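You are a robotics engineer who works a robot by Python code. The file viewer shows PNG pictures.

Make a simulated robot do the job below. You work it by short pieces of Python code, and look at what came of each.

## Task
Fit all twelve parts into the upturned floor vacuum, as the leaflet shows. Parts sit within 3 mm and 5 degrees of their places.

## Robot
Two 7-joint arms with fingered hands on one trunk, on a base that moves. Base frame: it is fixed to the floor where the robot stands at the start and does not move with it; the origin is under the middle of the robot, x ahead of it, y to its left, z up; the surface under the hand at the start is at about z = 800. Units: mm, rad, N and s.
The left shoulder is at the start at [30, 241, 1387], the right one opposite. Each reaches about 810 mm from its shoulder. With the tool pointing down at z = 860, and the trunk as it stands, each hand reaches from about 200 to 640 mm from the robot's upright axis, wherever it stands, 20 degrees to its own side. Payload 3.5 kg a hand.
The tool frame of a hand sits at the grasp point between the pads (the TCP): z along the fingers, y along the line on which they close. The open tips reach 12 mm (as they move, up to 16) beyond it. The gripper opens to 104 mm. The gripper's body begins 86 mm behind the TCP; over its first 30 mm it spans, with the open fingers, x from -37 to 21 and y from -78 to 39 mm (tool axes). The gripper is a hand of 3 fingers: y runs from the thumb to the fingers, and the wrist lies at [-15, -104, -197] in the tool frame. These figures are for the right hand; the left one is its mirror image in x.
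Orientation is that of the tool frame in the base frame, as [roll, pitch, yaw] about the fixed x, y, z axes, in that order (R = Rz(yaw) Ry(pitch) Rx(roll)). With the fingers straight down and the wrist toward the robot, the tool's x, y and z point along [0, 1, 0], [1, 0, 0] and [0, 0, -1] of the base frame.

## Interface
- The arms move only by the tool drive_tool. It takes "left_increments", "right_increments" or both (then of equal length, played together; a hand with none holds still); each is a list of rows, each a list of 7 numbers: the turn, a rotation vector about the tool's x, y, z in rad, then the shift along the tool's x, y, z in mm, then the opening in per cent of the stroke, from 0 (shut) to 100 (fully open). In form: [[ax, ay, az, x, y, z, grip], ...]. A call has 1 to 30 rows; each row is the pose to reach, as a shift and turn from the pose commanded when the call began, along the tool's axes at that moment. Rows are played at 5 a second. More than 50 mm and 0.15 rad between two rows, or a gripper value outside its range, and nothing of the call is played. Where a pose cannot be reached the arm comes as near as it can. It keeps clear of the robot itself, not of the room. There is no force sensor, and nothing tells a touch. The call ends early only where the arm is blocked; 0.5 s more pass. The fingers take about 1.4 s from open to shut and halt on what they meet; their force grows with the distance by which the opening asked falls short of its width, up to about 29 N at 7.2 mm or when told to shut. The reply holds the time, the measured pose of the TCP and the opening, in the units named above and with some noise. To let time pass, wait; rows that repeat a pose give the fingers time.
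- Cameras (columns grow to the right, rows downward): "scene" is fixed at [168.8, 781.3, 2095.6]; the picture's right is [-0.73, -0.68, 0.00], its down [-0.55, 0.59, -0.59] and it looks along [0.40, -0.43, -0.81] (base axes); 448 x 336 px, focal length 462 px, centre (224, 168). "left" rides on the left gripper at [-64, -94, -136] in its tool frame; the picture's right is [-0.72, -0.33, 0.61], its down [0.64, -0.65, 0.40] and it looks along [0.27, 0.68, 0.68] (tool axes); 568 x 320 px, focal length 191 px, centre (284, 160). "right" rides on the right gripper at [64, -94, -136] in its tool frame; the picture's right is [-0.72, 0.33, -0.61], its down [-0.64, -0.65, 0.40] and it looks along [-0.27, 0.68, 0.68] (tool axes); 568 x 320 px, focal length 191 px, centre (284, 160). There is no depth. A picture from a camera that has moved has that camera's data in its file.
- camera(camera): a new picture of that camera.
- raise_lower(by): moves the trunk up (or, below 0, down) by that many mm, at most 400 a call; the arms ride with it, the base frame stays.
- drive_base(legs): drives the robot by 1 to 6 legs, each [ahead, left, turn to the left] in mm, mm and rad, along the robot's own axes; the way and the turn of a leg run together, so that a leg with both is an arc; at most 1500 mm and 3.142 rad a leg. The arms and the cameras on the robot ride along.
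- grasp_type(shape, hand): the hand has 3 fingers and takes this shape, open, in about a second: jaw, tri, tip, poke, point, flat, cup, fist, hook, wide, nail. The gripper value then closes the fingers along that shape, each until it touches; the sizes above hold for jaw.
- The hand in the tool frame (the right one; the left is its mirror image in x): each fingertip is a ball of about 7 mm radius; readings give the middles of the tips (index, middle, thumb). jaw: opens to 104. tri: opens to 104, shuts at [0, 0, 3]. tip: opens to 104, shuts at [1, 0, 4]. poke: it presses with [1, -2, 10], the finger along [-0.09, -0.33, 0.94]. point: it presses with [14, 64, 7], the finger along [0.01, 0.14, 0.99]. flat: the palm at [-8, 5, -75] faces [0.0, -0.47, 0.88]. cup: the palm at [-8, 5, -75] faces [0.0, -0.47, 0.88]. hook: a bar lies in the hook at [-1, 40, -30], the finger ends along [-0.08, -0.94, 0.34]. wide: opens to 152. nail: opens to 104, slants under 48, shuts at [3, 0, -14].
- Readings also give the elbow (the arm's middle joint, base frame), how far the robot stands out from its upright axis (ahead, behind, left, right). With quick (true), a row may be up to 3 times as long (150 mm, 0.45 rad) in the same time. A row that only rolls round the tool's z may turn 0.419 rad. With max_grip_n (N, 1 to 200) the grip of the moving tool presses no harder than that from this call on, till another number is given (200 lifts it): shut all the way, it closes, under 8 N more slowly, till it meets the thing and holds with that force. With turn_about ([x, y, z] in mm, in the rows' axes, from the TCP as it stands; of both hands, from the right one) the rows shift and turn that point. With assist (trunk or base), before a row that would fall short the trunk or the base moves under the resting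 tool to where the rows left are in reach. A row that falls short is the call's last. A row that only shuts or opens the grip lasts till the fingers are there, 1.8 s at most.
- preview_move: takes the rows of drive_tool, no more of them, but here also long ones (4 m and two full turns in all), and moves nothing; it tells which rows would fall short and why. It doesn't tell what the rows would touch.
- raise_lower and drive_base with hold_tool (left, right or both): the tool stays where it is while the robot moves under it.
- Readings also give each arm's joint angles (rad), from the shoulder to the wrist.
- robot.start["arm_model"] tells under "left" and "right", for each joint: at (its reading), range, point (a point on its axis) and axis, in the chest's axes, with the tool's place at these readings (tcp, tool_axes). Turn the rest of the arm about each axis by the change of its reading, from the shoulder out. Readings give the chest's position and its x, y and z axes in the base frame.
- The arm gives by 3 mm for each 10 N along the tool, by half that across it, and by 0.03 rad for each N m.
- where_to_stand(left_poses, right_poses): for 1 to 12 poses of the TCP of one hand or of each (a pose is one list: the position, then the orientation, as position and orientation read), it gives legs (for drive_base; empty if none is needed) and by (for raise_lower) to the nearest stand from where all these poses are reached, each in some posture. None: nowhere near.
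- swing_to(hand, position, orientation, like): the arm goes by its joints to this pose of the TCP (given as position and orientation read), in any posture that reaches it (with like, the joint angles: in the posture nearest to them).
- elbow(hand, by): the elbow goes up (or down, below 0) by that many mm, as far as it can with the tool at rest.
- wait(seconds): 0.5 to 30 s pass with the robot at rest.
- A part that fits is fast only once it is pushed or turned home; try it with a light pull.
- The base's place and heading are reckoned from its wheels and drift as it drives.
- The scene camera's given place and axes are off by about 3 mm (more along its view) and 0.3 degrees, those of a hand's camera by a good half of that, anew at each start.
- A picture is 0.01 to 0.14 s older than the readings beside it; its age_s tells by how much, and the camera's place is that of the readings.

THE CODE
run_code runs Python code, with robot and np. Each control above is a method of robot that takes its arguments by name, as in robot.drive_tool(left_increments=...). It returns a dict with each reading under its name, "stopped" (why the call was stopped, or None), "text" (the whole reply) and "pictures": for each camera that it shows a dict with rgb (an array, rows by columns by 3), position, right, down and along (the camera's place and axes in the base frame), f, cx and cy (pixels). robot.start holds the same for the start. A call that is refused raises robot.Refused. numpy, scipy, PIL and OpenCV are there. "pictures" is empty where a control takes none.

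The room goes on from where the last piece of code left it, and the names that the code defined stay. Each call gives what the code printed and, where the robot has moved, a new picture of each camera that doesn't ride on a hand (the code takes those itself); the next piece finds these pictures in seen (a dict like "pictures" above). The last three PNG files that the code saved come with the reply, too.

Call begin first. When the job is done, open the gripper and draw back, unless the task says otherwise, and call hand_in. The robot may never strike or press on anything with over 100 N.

Request:
begin()

```text
The code runs in /workdir/runs/start0.
t: 0.0
left_position: [391.3, 123.5, 1129.1]
left_orientation: [-3.141, 0.0, 1.571]
left_opening: 103.7
left_shape: jaw
left_fingertips: [[-6.3, 57.8, 3.0], [10.3, 59.0, 4.0], [-0.4, -58.8, 2.8]]
left_joint angles: [0.391, 0.148, -0.518, 2.325, -0.017, -2.009, 0.531]
left_elbow: [161.2, 272.1, 1112.5]
right_position: [484.6, -294.5, 1081.1]
right_orientation: [3.141, -0.001, 1.571]
right_opening: 103.5
right_shape: jaw
right_fingertips: [[5.6, 58.9, 3.1], [-11.0, 59.0, 4.6], [0.4, -59.0, 2.3]]
right_joint angles: [0.393, 0.609, -0.248, 1.951, 0.485, -1.489, 0.412]
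right_elbow: [143.8, -409.2, 1163.2]
trunk travel left (down, up): [-482.0, 272.0]
robot x, y, heading: [2.2, -1.0, -0.001]
stands out: [561.0, 240.0, 339.0, 481.0]
chest position: [9.1, -0.4, 1387.4]
chest axes: [[0.9996, 0.0, -0.028], [0.0, 1.0, 0.0], [0.028, 0.0, 0.9996]]
at 0 s; pictures: scene
```

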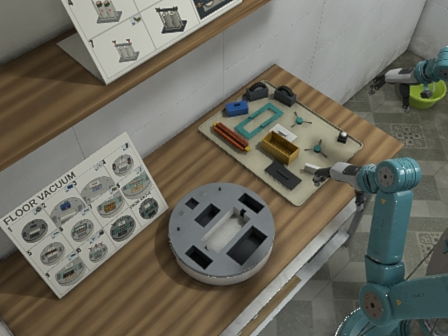

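```python
from PIL import Image
import os, json
print(robot.start.keys())
print(robot.start['arm_model'])
def save(p,name,s=2):
    im=Image.fromarray(np.asarray(p['rgb']).astype(np.uint8))
    im=im.resize((im.width*s,im.height*s),Image.LANCZOS); im.save(name)
for c in ['scene','left','right']:
    r=robot.camera(camera=c)
    p=r['pictures'][c]
    print(c,{k:v for k,v in p.items() if k!='rgb'})
    save(p,c+'.png',3 if c=='scene' else 2)
print(r['text'])
print(os.getcwd())
```

```text
dict_keys(['stopped', 'text', 't', 'left_position', 'left_orientation', 'left_opening', 'left_shape', 'left_fingertips', 'left_joint angles', 'left_elbow', 'right_position', 'right_orientation', 'right_opening', 'right_shape', 'right_fingertips', 'right_joint angles', 'right_elbow', 'trunk travel left (down, up)', 'robot x, y, heading', 'stands out', 'chest position', 'chest axes', 'pictures', 'arm_model'])
{'left': {'at': [0.3913, 0.14765, -0.51854, 2.32565, -0.01693, -2.00835, 0.52988], 'range': [[-1.15192, 2.96706], [-0.40143, 2.56563], [-2.56563, 2.56563], [0.03491, 2.51327], [-2.86234, 2.86234], [-2.00713, 2.00713], [-3.00197, 3.00197]], 'point': [[20.0, 173.5, 0.0], [20.0, 240.5, 0.0], [54.1, 253.8, -82.7], [157.6, 270.8, -268.2], [212.8, 223.4, -209.2], [278.4, 136.8, -54.2], [312.7, 136.8, -97.2]], 'axis': [[0.0, -1.0, 0.0], [0.9244, 0.0, 0.3814], [-0.3772, -0.1471, 0.9144], [-0.4094, -0.8591, -0.3071], [-0.3466, 0.4579, -0.8187], [-0.395, -0.8629, -0.3153], [-0.6238, 0.0, 0.7816]], 'slides': [False, False, False, False, False, False, False], 'tcp': [388.3, 121.7, -248.5], 'tool_axes': [[0.0001, 1.0, 0.0001], [0.9996, -0.0001, 0.0278], [0.0278, 0.0001, -0.9996]]}, 'right': {'at': [0.39305, 0.60912, -0.24819, 1.95128, 0.48503, -1.48877, 0.41225], 'range': [[-1.15192, 2.96706], [-0.40143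, 2.56563], [-2.56563, 2.56563], [0.03491, 2.51327], [-2.86234, 2.86234], [-2.00713, 2.00713], [-3.00197, 3.00197]], 'point': [[20.0, -173.5, 0.0], [20.0, -240.5, 0.0], [48.4, -292.3, -68.6], [142.0, -407.3, -221.6], [228.7, -384.8, -194.2], [373.4, -309.2, -98.5], [407.7, -309.2, -141.4]], 'axis': [[0.0, -1.0, 0.0], [-0.9237, 0.0, -0.383], [0.3141, -0.5721, -0.7577], [0.0145, -0.7951, 0.6063], [0.7647, 0.3995, 0.5056], [0.3132, -0.9161, 0.2502], [0.6239, -0.0001, -0.7815]], 'slides': [False, False, False, False, False, False, False], 'tcp': [483.3, -294.1, -292.7], 'tool_axes': [[-0.0001, 1.0, -0.0003], [0.9996, 0.0001, 0.028], [0.028, -0.0003, -0.9996]]}}
scene {'position': array([ 168.8,  781.3, 2095.6]), 'right': array([-0.7317, -0.6817,  0.    ]), 'down': array([-0.5498,  0.5902, -0.5911]), 'along': array([ 0.4029, -0.4325, -0.8066]), 'f': 461.6, 'cx': 224.0, 'cy': 168.0, 'age_s': 0.107}
left {'position': array([ 297.2,   56.4, 1264.7]), 'right': array([-0.3259, -0.7192, -0.6136]), 'down': array([-0.6536,  0.6404, -0.4034]), 'along': array([ 0.6831,  0.2696, -0.6788]), 'f': 190.8, 'cx': 284.0, 'cy': 160.0, 'age_s': 0.09}
right {'position': array([ 392.5, -230.7, 1218.2]), 'right': array([ 0.3253, -0.719 ,  0.6141]), 'down': array([-0.652 , -0.6409, -0.4051]), 'along': array([ 0.6849, -0.2687, -0.6773]), 'f': 190.8, 'cx': 284.0, 'cy': 160.0, 'age_s': 0.107}
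taken
/workdir/runs/start0
at 0 s; pictures: scene.png, left.png, right.png
```

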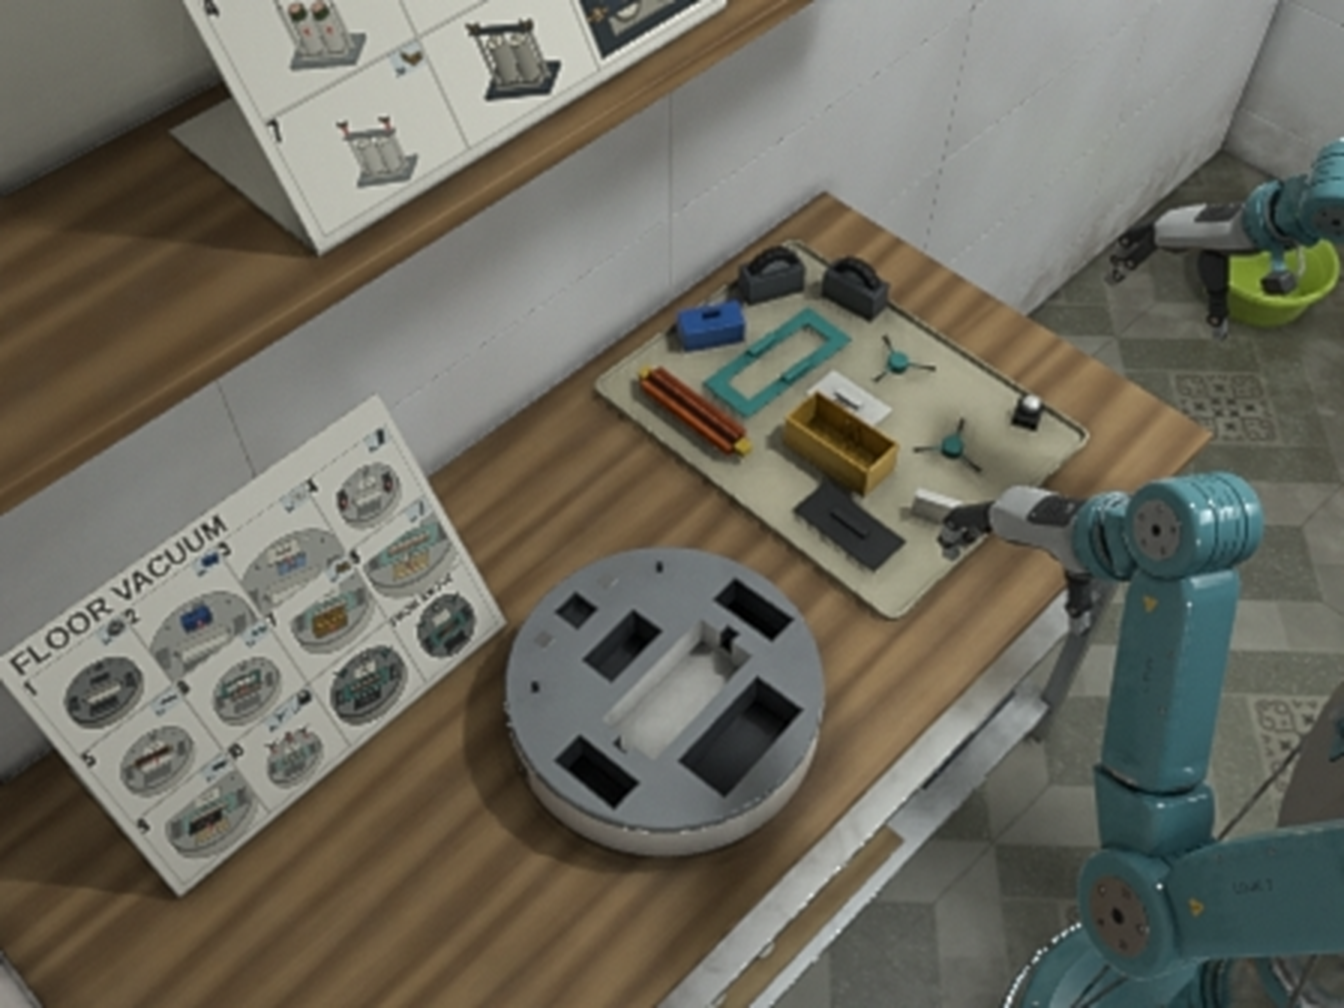

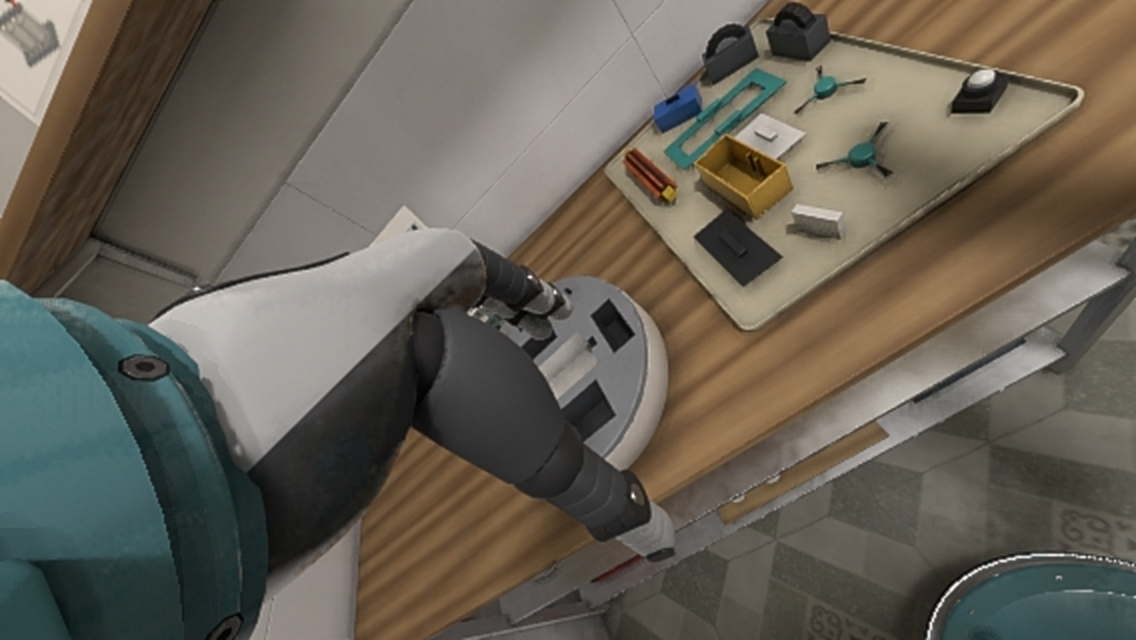

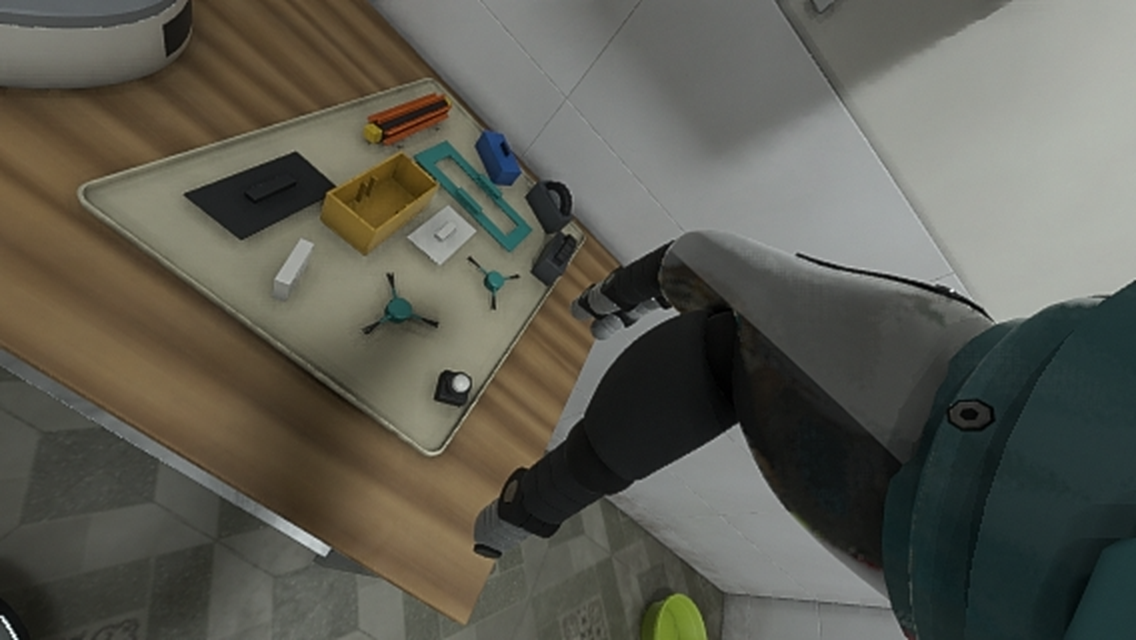

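```python
import cv2
from scipy.spatial.transform import Rotation as Rot
def ray(p,u,v):
    d=np.array(p['along'])+np.array(p['right'])*(u-p['cx'])/p['f']+np.array(p['down'])*(v-p['cy'])/p['f']
    return np.array(p['position'],float),d/np.linalg.norm(d)
def onz(p,u,v,z):
    o,d=ray(p,u,v); return o+d*(z-o[2])/d[2]
def proj(p,X):
    d=np.asarray(X,float)-np.array(p['position']); 
    a=d@np.array(p['along'])
    return np.stack([p['cx']+p['f']*(d@np.array(p['right']))/a,p['cy']+p['f']*(d@np.array(p['down']))/a],-1)
def tri(obs):
    A=np.zeros((3,3));b=np.zeros(3)
    for p,u,v in obs:
        o,d=ray(p,u,v);M=np.eye(3)-np.outer(d,d);A+=M;b+=M@o
    X=np.linalg.solve(A,b)
    return X,[np.round(proj(p,X)-[u,v],1) for p,u,v in obs]
def cam(c): return robot.camera(camera=c)['pictures'][c]
S0=cam('scene');L0=cam('left');R0=cam('right')
np.set_printoptions(precision=1,suppress=True,linewidth=150)
for n,(u,v,z) in dict(vac=(665,688,880),vacbase=(665,850,800),leafBL=(180,893,800),leafBR=(505,625,800),tray1=(595,385,810),tray2=(893,617,810),tray3=(1088,435,810),tray4=(795,242,810),tabc=(1212,435,800),tabc2=(826,193,800),tabe=(660,1005,800)).items():
    print(n,onz(S0,u/3,v/3,z))
print(tri([(S0,893/3,617/3),(L0,750/2,330/2),(R0,80/2,190/2)]))
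print(tri([(S0,1088/3,435/3),(L0,1083/2,93/2),(R0,433/2,457/2)]))
print(tri([(S0,1212/3,435/3),(R0,470/2,622/2)]))
print(tri([(S0,375/3,395/3),(L0,404/2,206/2)]))
print(tri([(S0,953/3,445/3),(L0,862/2,152/2),(R0,399/2,308/2)]))
```

```text
vac [626.9 299.8 880. ]
vacbase [534.3 399.  800. ]
leafBL [846.  748.7 800. ]
leafBR [837.7 330.4 800. ]
tray1 [1003.7   23.8  810. ]
tray2 [531.6  39.7 810. ]
tray3 [ 517.  -321.6  810. ]
tray4 [ 986.6 -337.7  810. ]
tabc [ 410.5 -431.9  800. ]
tabc2 [1024.4 -450.9  800. ]
tabe [435.8 510.8 800. ]
(array([537.1,  34.4, 808. ]), [array([-0.4, -1.7]), array([-2.2,  0.4]), array([-2.9,  3.8])])
(array([ 520.7, -325.3,  812.5]), [array([-0.1, -1.6]), array([-1.2,  2.2]), array([-1.1,  1. ])])
(array([ 421.7, -464.7,  763.5]), [array([-1.2, -0.4]), array([-0.6,  2.8])])
(array([ 993.8,  324.5, 1060.3]), [array([ 0.2, -1.3]), array([0.2, 1.1])])
(array([ 628.3, -200.7,  816. ]), [array([-0. , -1.7]), array([-1.3,  1.3]), array([-1.5,  1.5])])
at 0 s; pictures: none, as the robot has not moved
```

```python
def line_y(obs):
    # edge parallel to y : solve x,z
    A=[];b=[]
    for p,u,v in obs:
        o,d=ray(p,u,v); n=np.array([d[2],-d[0]]); A.append(n); b.append(n@o[[0,2]])
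    return np.linalg.lstsq(np.array(A),np.array(b),rcond=None)[0]
print('shelf front low',line_y([(S0,400/3,270/3),(L0,75/2,140/2)]))
print('table front',line_y([(S0,900/3,752/3),(L0,800/2,415/2),(R0,250/2,495/2)]))
ST={'r':robot.start}
def upd(r):
    ST['r']=r; return r
def pose(h,r=None):
    r=r or ST['r']
    return np.array(r[h+'_position'],float),Rot.from_euler('xyz',r[h+'_orientation']).as_matrix()
RD=np.array([[0,1,0],[1,0,0],[0,0,-1.]]).T
def Rz(a): return Rot.from_euler('z',a,degrees=True).as_matrix()
def Ry(a): return Rot.from_euler('y',a,degrees=True).as_matrix()
def Rx(a): return Rot.from_euler('x',a,degrees=True).as_matrix()
def eul(R): return Rot.from_matrix(R).as_euler('xyz').tolist()
def P6(p,R): return [float(x) for x in p]+eul(R)
r=robot.camera(camera='scene'); print(r.keys())
for pos in [(650,450,1000),(700,450,950)]:
    print(robot.where_to_stand(left_poses=[P6(pos,Rz(30)@Ry(-15)@RD)])['text'])
for pos in [(950,-250,830),(950,-50,830),(850,-150,830),(600,-150,830),(630,300,880)]:
    print(pos,robot.where_to_stand(right_poses=[P6(pos,RD)])['text'])
print(robot.where_to_stand(right_poses=[P6((950,-250,830),RD),P6((600,-250,830),RD)]))
```

```text
shelf front low [ 819.  1377.1]
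table front [428.  800.6]
dict_keys(['stopped', 'text', 'taken', 'pictures'])
legs: []
by: -200.0
legs: [[75.0, 0.0, 0.0]]
by: -200.0
(950, -250, 830) legs: [[150.0, 0.0, 0.0], [0.0, 0.0, 0.524]]
by: -400.0
(950, -50, 830) legs: [[150.0, 0.0, 0.0], [0.0, 0.0, 0.524]]
by: -400.0
(850, -150, 830) legs: [[150.0, 0.0, 0.0]]
by: -400.0
(600, -150, 830) legs: []
by: -200.0
(630, 300, 880) legs: [[150.0, 150.0, 0.0]]
by: -300.0
{'stopped': None, 'text': 'legs: [[150.0, 75.0, 0.0], [0.0, 0.0, 0.524]]\nby: -300.0', 'legs': [[150.0, 75.0, 0.0], [0.0, 0.0, 0.524]], 'by': -300.0, 'pictures': {}}
at 0 s; pictures: scene
```

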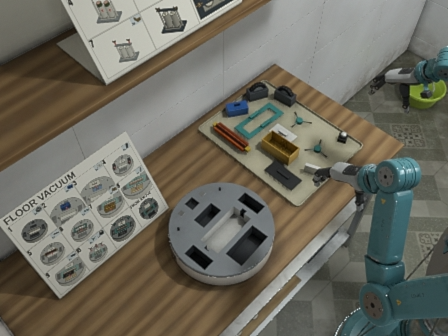

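```python
GR={'left':100.0,'right':100.0}
def rows_to(h,p,R,g=None,step=30,astep=0.12,start=None,nmin=1):
    p0,R0_=start or pose(h)
    dp=R0_.T@(np.asarray(p,float)-p0); rv=Rot.from_matrix(R0_.T@R).as_rotvec()
    n=max(nmin,int(np.ceil(max(np.linalg.norm(dp)/step,np.linalg.norm(rv)/astep))))
    g=GR[h] if g is None else g
    return [list(map(float,np.r_[rv*k/n,dp*k/n,g])) for k in range(1,n+1)]
def show(r,hs=('left','right')):
    for h in hs:
        p,R=pose(h,r)
        print(h,p,np.round(np.degrees(r[h+'_orientation']),1),'open',r[h+'_opening'],'elb',r[h+'_elbow'],'q',np.round(r[h+'_joint angles'],2).tolist())
    print('t',r['t'],'stopped',r['stopped'],'base',r['robot x, y, heading'],'chest',r['chest position'],'pitch',np.round(np.degrees(np.arcsin(-r['chest axes'][0][2])),1),'out',r['stands out'],'trav',r['trunk travel left (down, up)'])
r=upd(robot.drive_base(legs=[[60,300,0]]))
print(r['text'])
r=upd(robot.raise_lower(by=-150,hold_tool='both'))
print(r['text'])
```

```text
t: 2.4
left_position: [451.4, 415.4, 1128.8]
left_orientation: [3.141, -0.001, 1.568]
left_opening: 103.7
left_shape: jaw
left_fingertips: [[-6.3, 57.8, 3.0], [10.3, 59.0, 4.0], [-0.4, -58.8, 2.8]]
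left_joint angles: [0.391, 0.148, -0.518, 2.325, -0.017, -2.009, 0.531]
left_elbow: [220.4, 564.5, 1113.3]
right_position: [543.5, 0.1, 1081.9]
right_orientation: [-3.141, 0.0, 1.568]
right_opening: 103.5
right_shape: jaw
right_fingertips: [[5.6, 58.9, 3.1], [-11.0, 59.0, 4.6], [0.4, -59.0, 2.3]]
right_joint angles: [0.393, 0.609, -0.248, 1.951, 0.485, -1.489, 0.412]
right_elbow: [204.1, -110.6, 1160.7]
trunk travel left (down, up): [-482.0, 272.0]
robot x, y, heading: [60.4, 295.2, -0.005]
stands out: [561.0, 240.0, 340.0, 481.0]
chest position: [69.0, 295.4, 1387.8]
chest axes: [[0.9996, -0.0033, -0.028], [0.0033, 1.0, -0.0003], [0.028, 0.0002, 0.9996]]
t: 3.5
left_position: [451.4, 415.3, 1128.9]
left_orientation: [-3.14, 0.001, 1.568]
left_opening: 103.7
left_shape: jaw
left_fingertips: [[-6.3, 57.8, 3.0], [10.3, 59.0, 4.0], [-0.4, -58.8, 2.8]]
left_joint angles: [0.307, -0.087, -0.379, 2.335, -0.23, -2.007, 0.232]
left_elbow: [200.9, 499.4, 1097.4]
left hand out of reach, approached as far as the arm can: row 1
right_position: [543.6, -0.1, 1082.1]
right_orientation: [-3.141, 0.0, 1.568]
right_opening: 103.5
right_shape: jaw
right_fingertips: [[5.6, 58.9, 3.1], [-11.0, 59.0, 4.6], [0.4, -59.0, 2.3]]
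right_joint angles: [0.408, 0.613, -0.243, 1.965, 0.494, -1.513, 0.415]
right_elbow: [207.9, -113.5, 1156.5]
trunk travel left (down, up): [-473.0, 281.0]
robot x, y, heading: [60.5, 295.6, -0.005]
stands out: [561.0, 240.0, 297.0, 482.0]
chest position: [71.3, 294.0, 1380.4]
chest axes: [[0.9995, -0.0034, -0.0305], [0.0034, 1.0, 0.0003], [0.0305, -0.0004, 0.9995]]
at 4 s; pictures: scene
```

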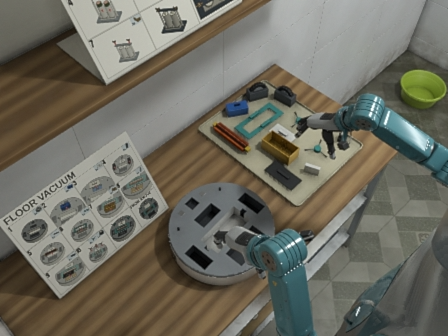

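```python
def move(h,p,R=None,g=None,step=30,astep=0.12,quiet=False,nmin=1,**kw):
    if R is None: R=pose(h)[1]
    if g is not None: GR[h]=float(g)
    for it in range(4):
        rows=rows_to(h,p,R,step=step,astep=astep,nmin=nmin)
        more=len(rows)>30
        r=upd(robot.drive_tool(**{h+'_increments':rows[:30]},**kw))
        ex=[l for l in r['text'].split('\n') if l.split(':')[0] not in r]
        if ex or r['stopped']: print('!!',ex,r['stopped'])
        if not more or ex or r['stopped']: break
    pp,RR=pose(h)
    if not quiet: print(h,'at',pp,'err',pp-p,'ang',np.round(np.degrees(Rot.from_matrix(RR@R.T).as_rotvec()),1),'open',r[h+'_opening'],'q',np.round(r[h+'_joint angles'],2).tolist())
    return r
def prev(h,p,R):
    rows=rows_to(h,p,R,step=40,astep=0.14)
    return robot.preview_move(**{h+'_increments':rows[:30]})['text']
Rv=Rz(20)@Ry(-25)@RD
print(prev('left',(640,520,1060),Rv))
r=move('left',(640,520,1060),Rv); show(r)
L=cam('left'); save(L,'left.png'); save(cam('right'),'right.png')
```

```text
every row is in reach
left fingertips at the last pose, as now bent (base frame): [[693.0, 532.0, 1082.0], [688.0, 549.0, 1081.0], [591.0, 502.0, 1033.0]]
left at [ 641.5  518.6 1057.8] err [ 1.5 -1.4 -2.2] ang [ 0.   0.2 -0.1] open 103.7 q [0.42, 0.22, -0.43, 1.71, -0.4, -1.19, 0.83]
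left [ 641.5  518.6 1057.8] [155.2  -0.1 109.9] open 103.7 elb [230.2, 588.4, 1114.5] q [0.42, 0.22, -0.43, 1.71, -0.4, -1.19, 0.83]
right [ 543.7    0.1 1081.9] [-180.     0.    89.8] open 103.5 elb [207.9, -114.3, 1156.1] q [0.41, 0.61, -0.24, 1.97, 0.5, -1.52, 0.42]
t 5.6 stopped None base [60.5, 295.6, -0.005] chest [72.1, 293.6, 1378.3] pitch 1.8 out [646.0, 240.0, 360.0, 482.0] trav [-473.0, 281.0]
at 6 s; pictures: scene, left.png, right.png
```

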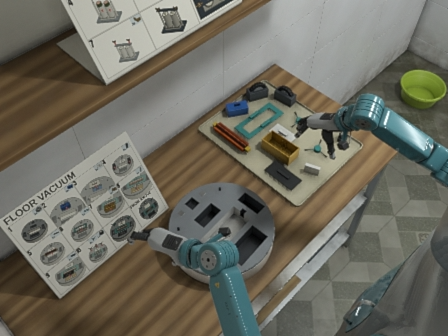

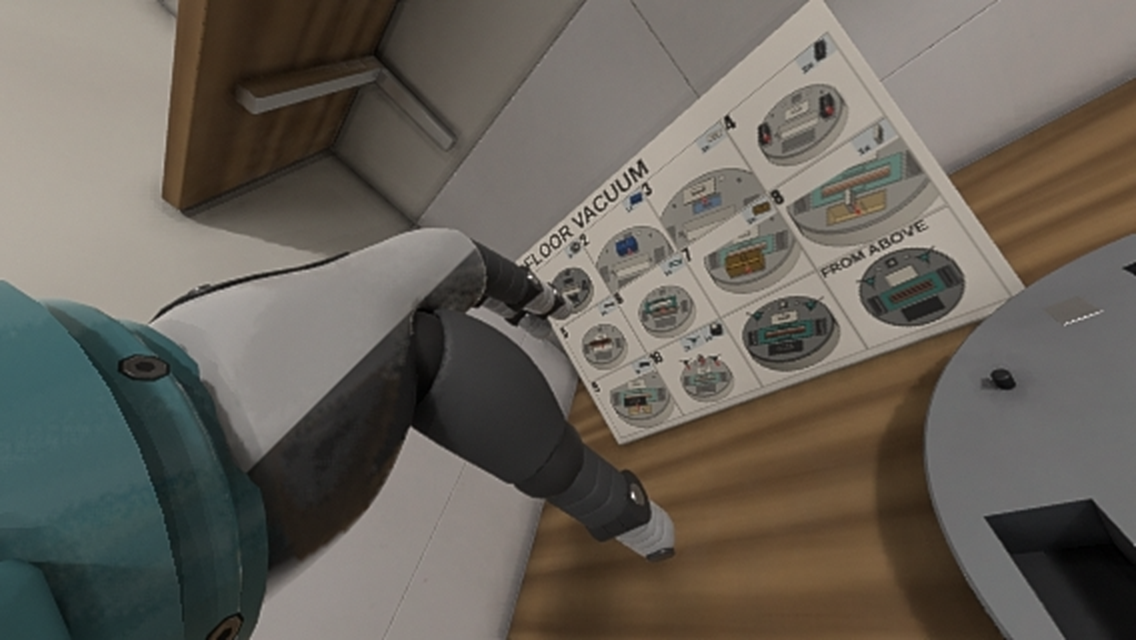

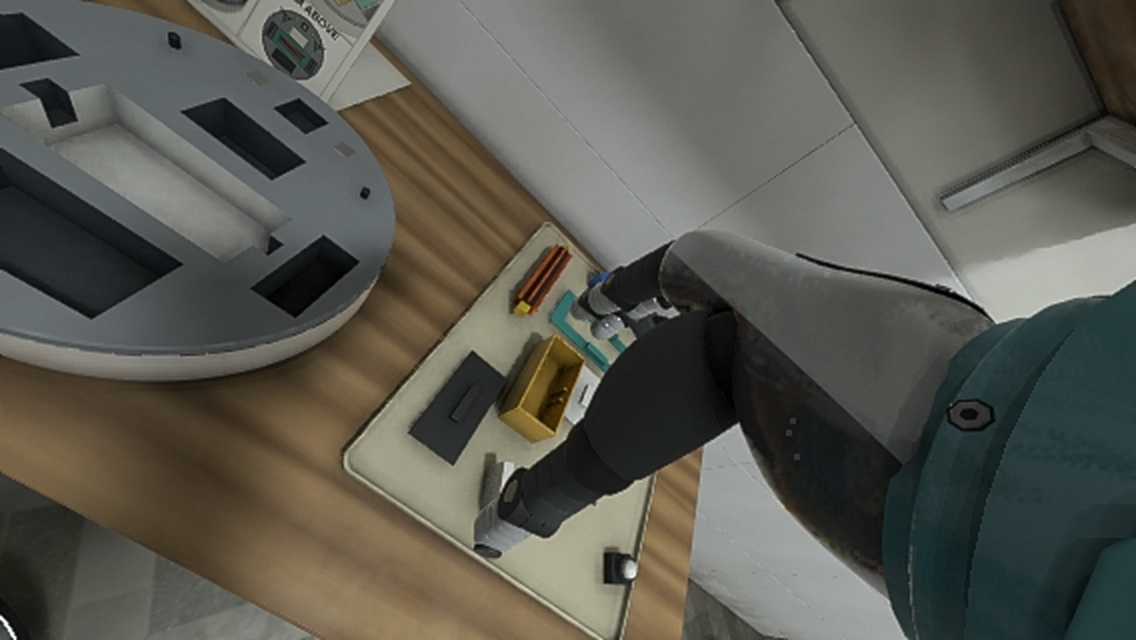

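```python
TR,e=tri([(S0,375/3,395/3),(L,817/2,-5/2)]);print(TR,e)
BL,e=tri([(S0,180/3,893/3),(L,619/2,443/2)]);print(BL,e)
BR,e=tri([(S0,505/3,625/3),(L,1027/2,292/2)]);print(BR,e)
def rect(p,O,U,V,w,h,s=3):
    # plane picture: origin O (top left), U right, V down (unit vectors), w,h in mm, s px/mm
    a,b=np.meshgrid(np.arange(int(w*s))/s,np.arange(int(h*s))/s)
    X=np.asarray(O,float)+a[...,None]*np.asarray(U,float)+b[...,None]*np.asarray(V,float)
    uv=proj(p,X)-0.5
    return cv2.remap(np.asarray(p['rgb']).astype(np.float32),uv[...,0].astype(np.float32),uv[...,1].astype(np.float32),cv2.INTER_CUBIC)
def sv(a,name): Image.fromarray(np.clip(a,0,255).astype(np.uint8)).save(name)
def camn(c,n=4):
    ps=[cam(c) for i in range(n)]
    p=dict(ps[-1]); p['rgb']=np.mean([q['rgb'].astype(np.float32) for q in ps],0)
    for k in ['position','right','down','along']: p[k]=np.mean([q[k] for q in ps],0)
    return p
U=(BR-BL)/np.linalg.norm(BR-BL);V=BR-TR;print(np.linalg.norm(BR-BL),np.linalg.norm(V));V=V-U*(V@U);V/=np.linalg.norm(V)
N=np.cross(V,U);print(U.round(3).tolist(),V.round(3).tolist(),N.round(3).tolist())
LO=BL-V*300
L=camn('left')
sv(rect(L,LO,U,V,430,305,3)*1.3,'a.png')
```

```text
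[ 988.3  323.7 1063.5] [array([ 1.4, -1.2]), array([-2.8,  3.6])]
[851.  747.6 796.3] [array([-0.3, -0.9]), array([-0.1,  1. ])]
[830.6 329.3 819. ] [array([ 1.2, -2. ]), array([-4.8,  3.8])]
419.3233256395891 291.0408619950853
[-0.049, -0.997, 0.054] [-0.544, -0.019, -0.839] [-0.837, 0.07, 0.542]
at 6 s; pictures: a.png
```

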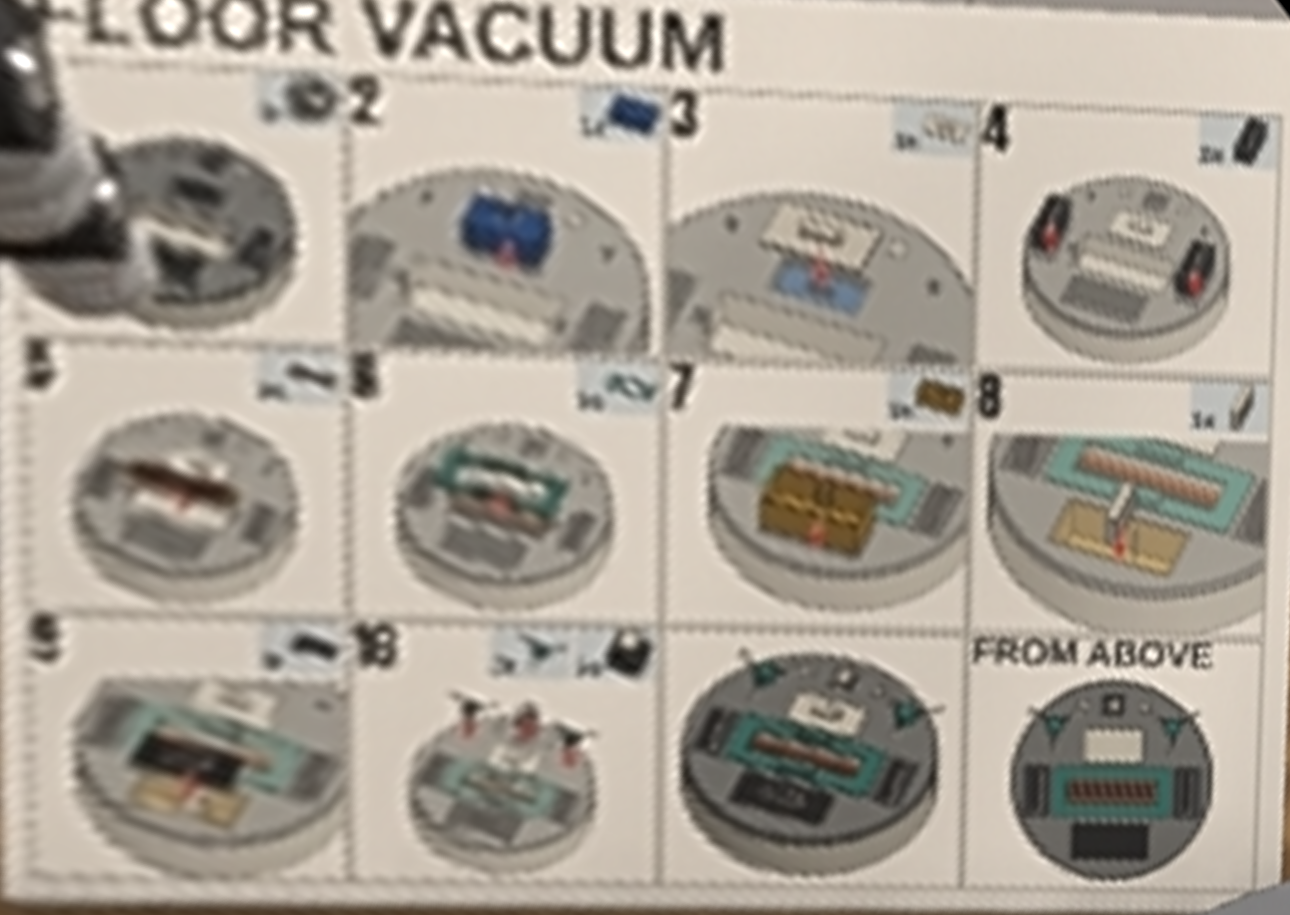

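```python
CAM={'left':dict(pos=np.array([-64,-94,-136.]),right=np.array([-0.72,-0.33,0.61]),down=np.array([0.64,-0.65,0.40]),along=np.array([0.27,0.68,0.68])),
     'right':dict(pos=np.array([64,-94,-136.]),right=np.array([-0.72,0.33,-0.61]),down=np.array([-0.64,-0.65,0.40]),along=np.array([-0.27,0.68,0.68]))}
def viewpose(h,X,D,d,uv,Rref):
    c=CAM[h]; t=c['along']+c['right']*(uv[0]-284)/190.8+c['down']*(uv[1]-160)/190.8; t/=np.linalg.norm(t)
    D=np.asarray(D,float)/np.linalg.norm(D)
    a=Rref@t; ax=np.cross(a,D); an=np.arctan2(np.linalg.norm(ax),a@D)
    R=Rot.from_rotvec(ax/np.linalg.norm(ax)*an).as_matrix()@Rref
    return np.asarray(X)-D*d-R@c['pos'],R
U=np.array([-0.015,-1,0]);U/=np.linalg.norm(U);V=np.array([-0.477,0,-0.879]);V-=U*(V@U);V/=np.linalg.norm(V);N=np.cross(V,U)
LO=BL-V*303
def cell(i,j): return LO+U*(10+50+101*j)+V*(35+44+87*i)
for i in range(3):
  for j in [0,3]:
    p,R=viewpose('left',cell(i,j),-N+np.array([0,0,-0.15]),185,(440,90),Rz(30)@Ry(-20)@RD)
    pts=np.array([[0,0,12],[0,45,-10],[0,-55,-30],[15,-104,-197],[-64,-94,-136]])@R.T+p
    print(i,j,p,np.degrees(eul(R)),'clear',(pts-LO)@N,'z',pts[:,2],robot.where_to_stand(left_poses=[P6(p,R)])['text'].replace('\n',' '))
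```

```text
0 0 [ 889.8  809.4 1001.7] [161.6  -0.4 119.3] clear [ 56.4  45.9 116.7 266.6 183.6] z [ 990.4 1025.5 1012.8 1155.8 1100.6] legs: [[150.0, 150.0, 0.0]] by: -200.0
0 3 [ 885.3  506.4 1001.7] [161.6  -0.4 119.3] clear [ 56.4  45.9 116.7 266.6 183.6] z [ 990.4 1025.5 1012.8 1155.8 1100.6] legs: [[150.0, 0.0, 0.0]] by: -200.0
1 0 [848.3 810.  925.3] [161.6  -0.4 119.3] clear [ 56.4  45.9 116.7 266.6 183.6] z [ 913.9  949.   936.3 1079.3 1024.1] legs: [[150.0, 75.0, 0.0]] by: -200.0
1 3 [843.8 507.  925.3] [161.6  -0.4 119.3] clear [ 56.4  45.9 116.7 266.6 183.6] z [ 913.9  949.   936.3 1079.3 1024.1] legs: [[75.0, 0.0, 0.0]] by: -300.0
2 0 [806.9 810.6 848.8] [161.6  -0.4 119.3] clear [ 56.4  45.9 116.7 266.6 183.6] z [ 837.4  872.5  859.9 1002.9  947.6] legs: [[150.0, 0.0, 0.0]] by: -200.0
2 3 [802.3 507.7 848.8] [161.6  -0.4 119.3] clear [ 56.4  45.9 116.7 266.6 183.6] z [ 837.4  872.5  859.9 1002.9  947.6] legs: [] by: -400.0
at 6 s; pictures: scene
```

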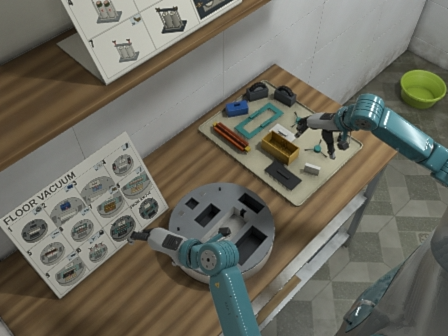

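```python
r=move('left',pose('left')[0],g=0)
r=move('right',(600,-50,1020),Ry(-15)@RD)
r=upd(robot.raise_lower(by=-200,hold_tool='both')); show(r); print(r['text'])
save(cam('left'),'left.png'); save(cam('right'),'right.png'); save(cam('scene'),'scene.png',3)
```

```text
left at [ 641.   518.4 1057.9] err [-0.5 -0.2  0.1] ang [-0.   0.1 -0.2] open 0.1 q [0.42, 0.22, -0.43, 1.71, -0.4, -1.19, 0.83]
right at [ 601.8  -52.3 1018.6] err [ 1.8 -2.3 -1.4] ang [ 0.1 -0.2  0.1] open 103.6 q [0.27, 0.6, -0.18, 1.7, 0.42, -0.92, 0.28]
left [ 640.9  519.7 1058.6] [155.2  -0.1 109.7] open 0.1 elb [344.4, 576.9, 963.2] q [0.84, 0.18, -0.35, 2.09, -0.25, -1.8, 0.51]
right [ 601.1  -51.1 1019.1] [164.7   0.   90. ] open 103.6 elb [253.7, -158.0, 998.1] q [0.63, 0.78, -0.06, 2.1, 0.67, -1.51, 0.4]
t 14.7 stopped None base [60.4, 295.6, -0.005] chest [113.6, 295.2, 1180.8] pitch 8.5 out [613.0, 240.0, 346.0, 527.0] trav [-273.0, 481.0]
t: 14.7
left_position: [640.9, 519.7, 1058.6]
left_orientation: [2.708, -0.001, 1.914]
left_opening: 0.1
left_shape: jaw
left_fingertips: [[-6.6, 3.0, 4.6], [7.9, -0.1, 3.2], [-0.5, -0.4, 1.0]]
left_joint angles: [0.841, 0.182, -0.347, 2.091, -0.25, -1.801, 0.511]
left_elbow: [344.4, 576.9, 963.2]
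right_position: [601.1, -51.1, 1019.1]
right_orientation: [2.875, 0.0, 1.571]
right_opening: 103.6
right_shape: jaw
right_fingertips: [[5.6, 58.9, 3.1], [-11.0, 59.0, 4.6], [0.4, -59.0, 2.3]]
right_joint angles: [0.63, 0.782, -0.056, 2.101, 0.668, -1.508, 0.4]
right_elbow: [253.7, -158.0, 998.1]
trunk travel left (down, up): [-273.0, 481.0]
robot x, y, heading: [60.4, 295.6, -0.005]
stands out: [613.0, 240.0, 346.0, 527.0]
chest position: [113.6, 295.2, 1180.8]
chest axes: [[0.989, -0.0034, -0.148], [0.0034, 1.0, 0.0], [0.148, -0.0005, 0.989]]
at 15 s; pictures: scene, left.png, right.png, scene.png
```

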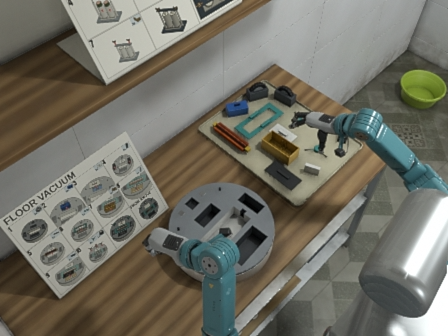

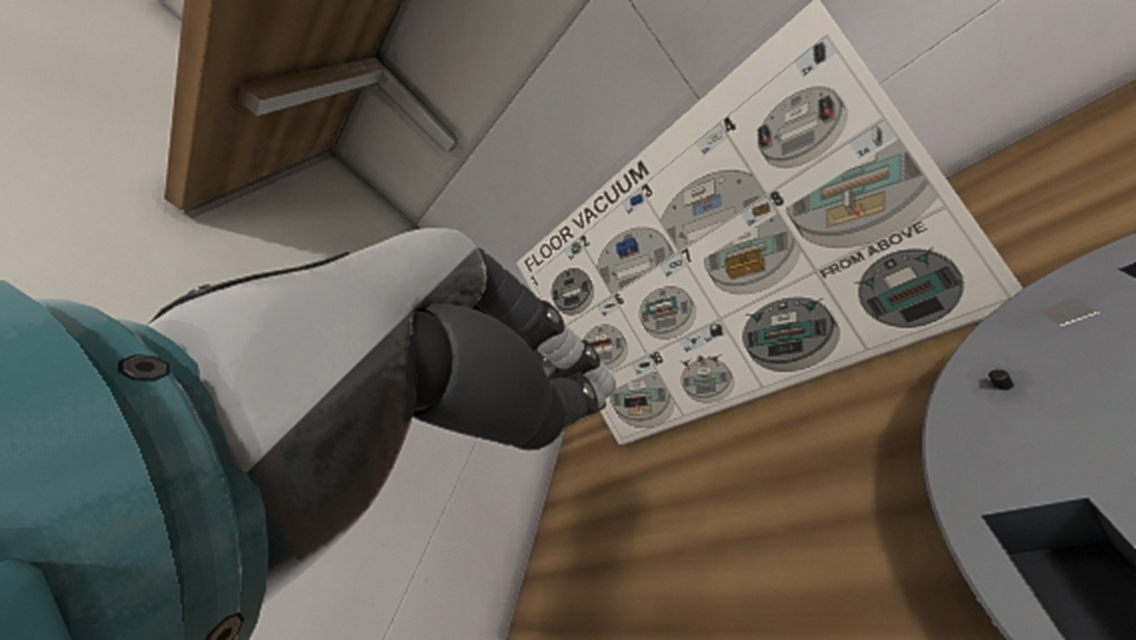

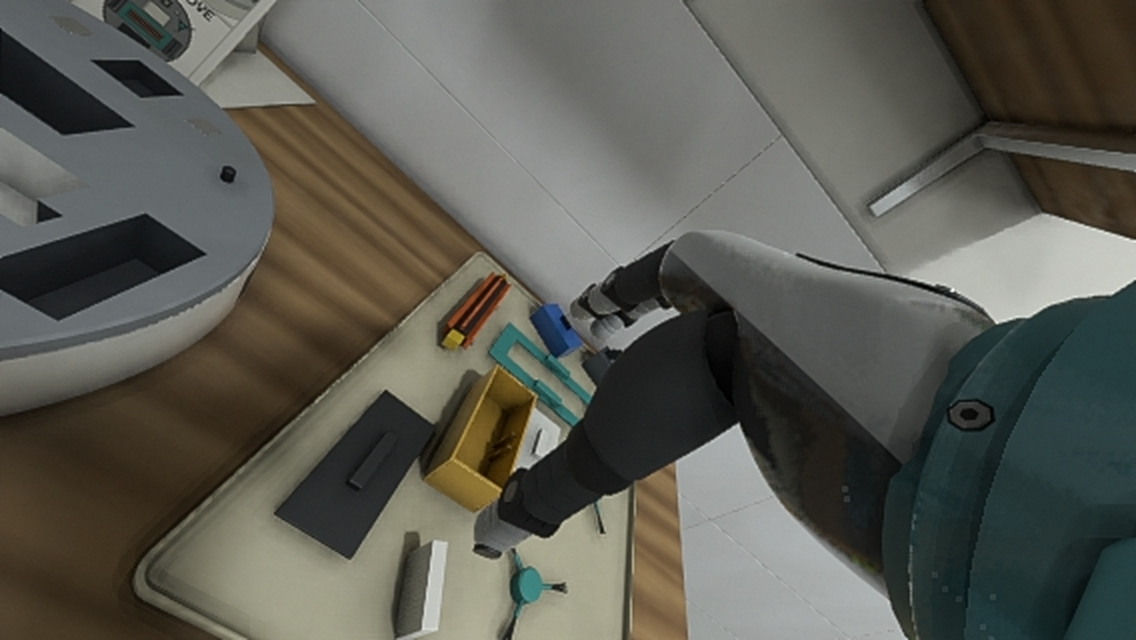

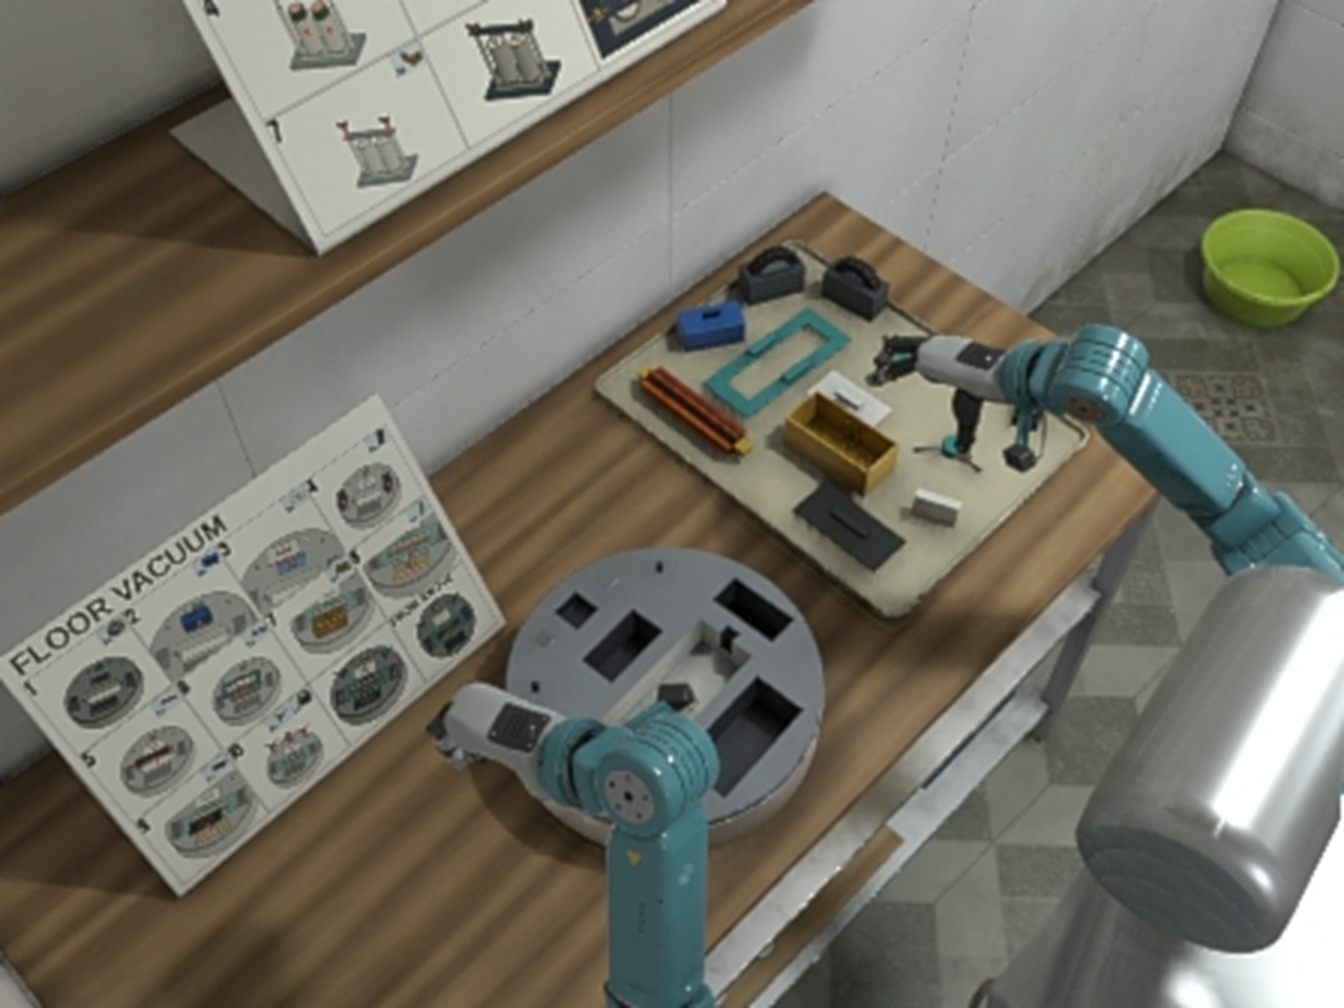

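```python
r=upd(robot.drive_base(legs=[[90,60,0]])); show(r)
LV={}
def leafview(i,j,d=185):
    X=cell(i,j)
    p,R=viewpose('left',X,-N+np.array([0,0,-0.15]),d,(440,90),Rz(30)@Ry(-20)@RD)
    t=prev('left',p,R)
    if 'every row is in reach' not in t: print(i,j,t); return None
    move('left',p,R); print(ST['r']['left_elbow'])
    LV[i,j]=camn('left',5)
    return rect(LV[i,j],X-U*105-V*55,U,V,210,110,6)
a=leafview(0,2.5,200)
if a is not None: sv(a*1.25,'a.png'); save(LV[0,2.5],'left.png')
```

```text
left [ 732.2  579.1 1058.2] [155.2  -0.1 109.8] open 0.1 elb [436.9, 643.7, 966.8] q [0.84, 0.18, -0.35, 2.09, -0.25, -1.8, 0.51]
right [ 693.7    9.  1020.1] [164.7  -0.1  90.1] open 103.6 elb [347.8, -95.0, 1002.6] q [0.63, 0.78, -0.06, 2.1, 0.67, -1.51, 0.4]
t 16.4 stopped None base [152.1, 355.6, -0.003] chest [204.4, 355.4, 1180.1] pitch 8.5 out [613.0, 240.0, 346.0, 527.0] trav [-275.0, 479.0]
left at [ 873.6  557.  1009.4] err [-0.2 -0.1 -1.1] ang [ 0.2  0.1 -0. ] open 0.1 q [1.21, 0.1, -0.58, 1.19, -0.18, -1.49, 0.88]
[499.4, 610.6, 1053.8]
at 18 s; pictures: scene, a.png, left.png
```

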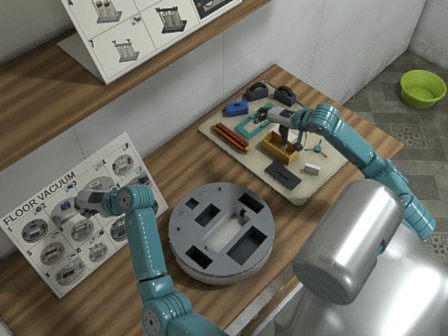

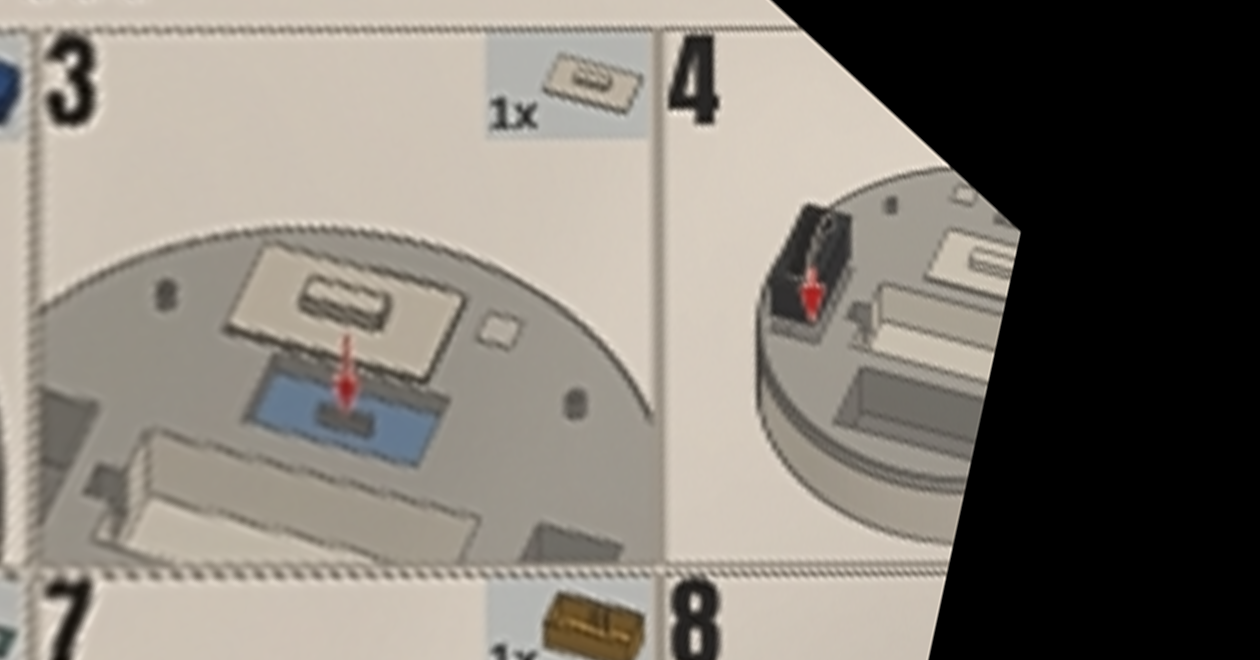

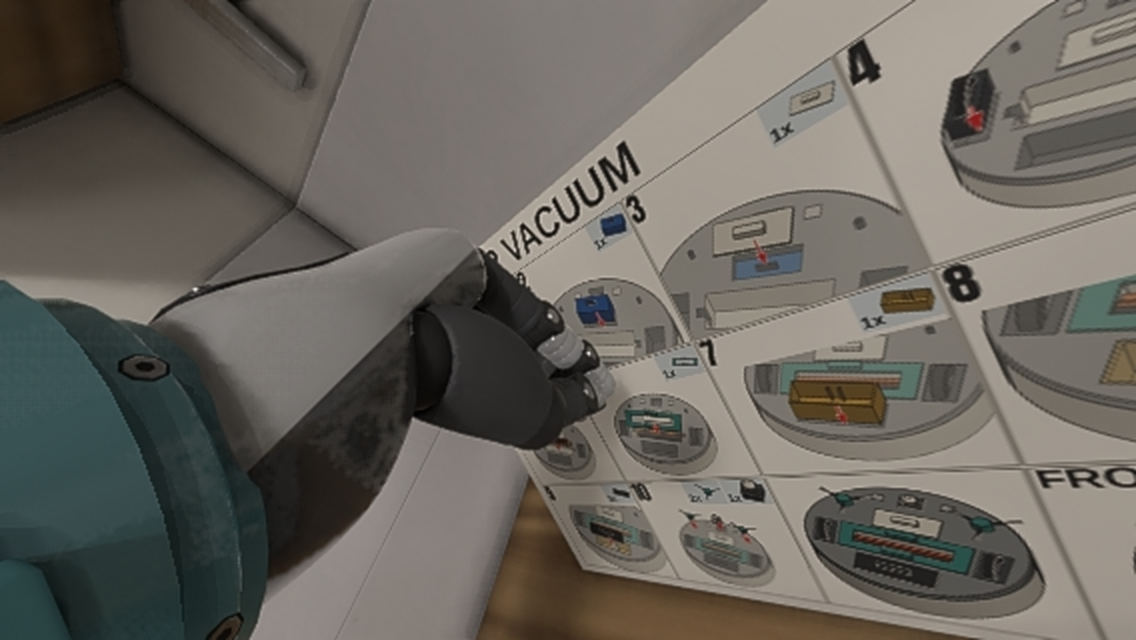

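```python
def leafview(i,j,d=185):
    X=cell(i,j)
    p,R=viewpose('left',X,-N+np.array([0,0,-0.15]),d,(460,115),Rz(30)@Ry(-20)@RD)
    t=prev('left',p,R)
    if 'every row is in reach' not in t: print(i,j,t); return np.zeros((600,660,3))
    move('left',p,R,quiet=True); print(i,j,p,ST['r']['left_elbow'])
    LV[i,j]=camn('left',5)
    return rect(LV[i,j],X-U*55-V*50,U,V,110,100,6)
CI={}
for ij in [(0,3),(1,3),(1,2),(1,1),(0,1),(0,0),(1,0)]:
    CI[ij]=leafview(*ij)
sv(np.vstack([np.hstack([CI[0,0],CI[0,1]]),np.hstack([CI[0,3],CI[1,0]])])*1.3,'a.png')
sv(np.vstack([np.hstack([CI[1,1],CI[1,2]]),np.hstack([CI[1,3],CI[1,3]*0])])*1.3,'b.png')
```

```text
0 3 [ 894.   509.  1013.5] [502.4, 575.0, 1061.3]
1 3 [852.5 509.7 937. ] [470.8, 600.0, 997.7]
1 2 [854.1 610.6 937. ] [457.0, 665.5, 996.6]
1 1 [855.6 711.6 937. ] [435.7, 723.9, 1000.7]
0 1 [ 897.1  711.  1013.5] [477.5, 700.5, 1048.8]
0 0 [ 898.6  812.  1013.5] [464.3, 743.3, 1066.1]
1 0 [857.1 812.6 937. ] [418.7, 760.1, 1010.6]
at 26 s; pictures: scene, a.png, b.png
```

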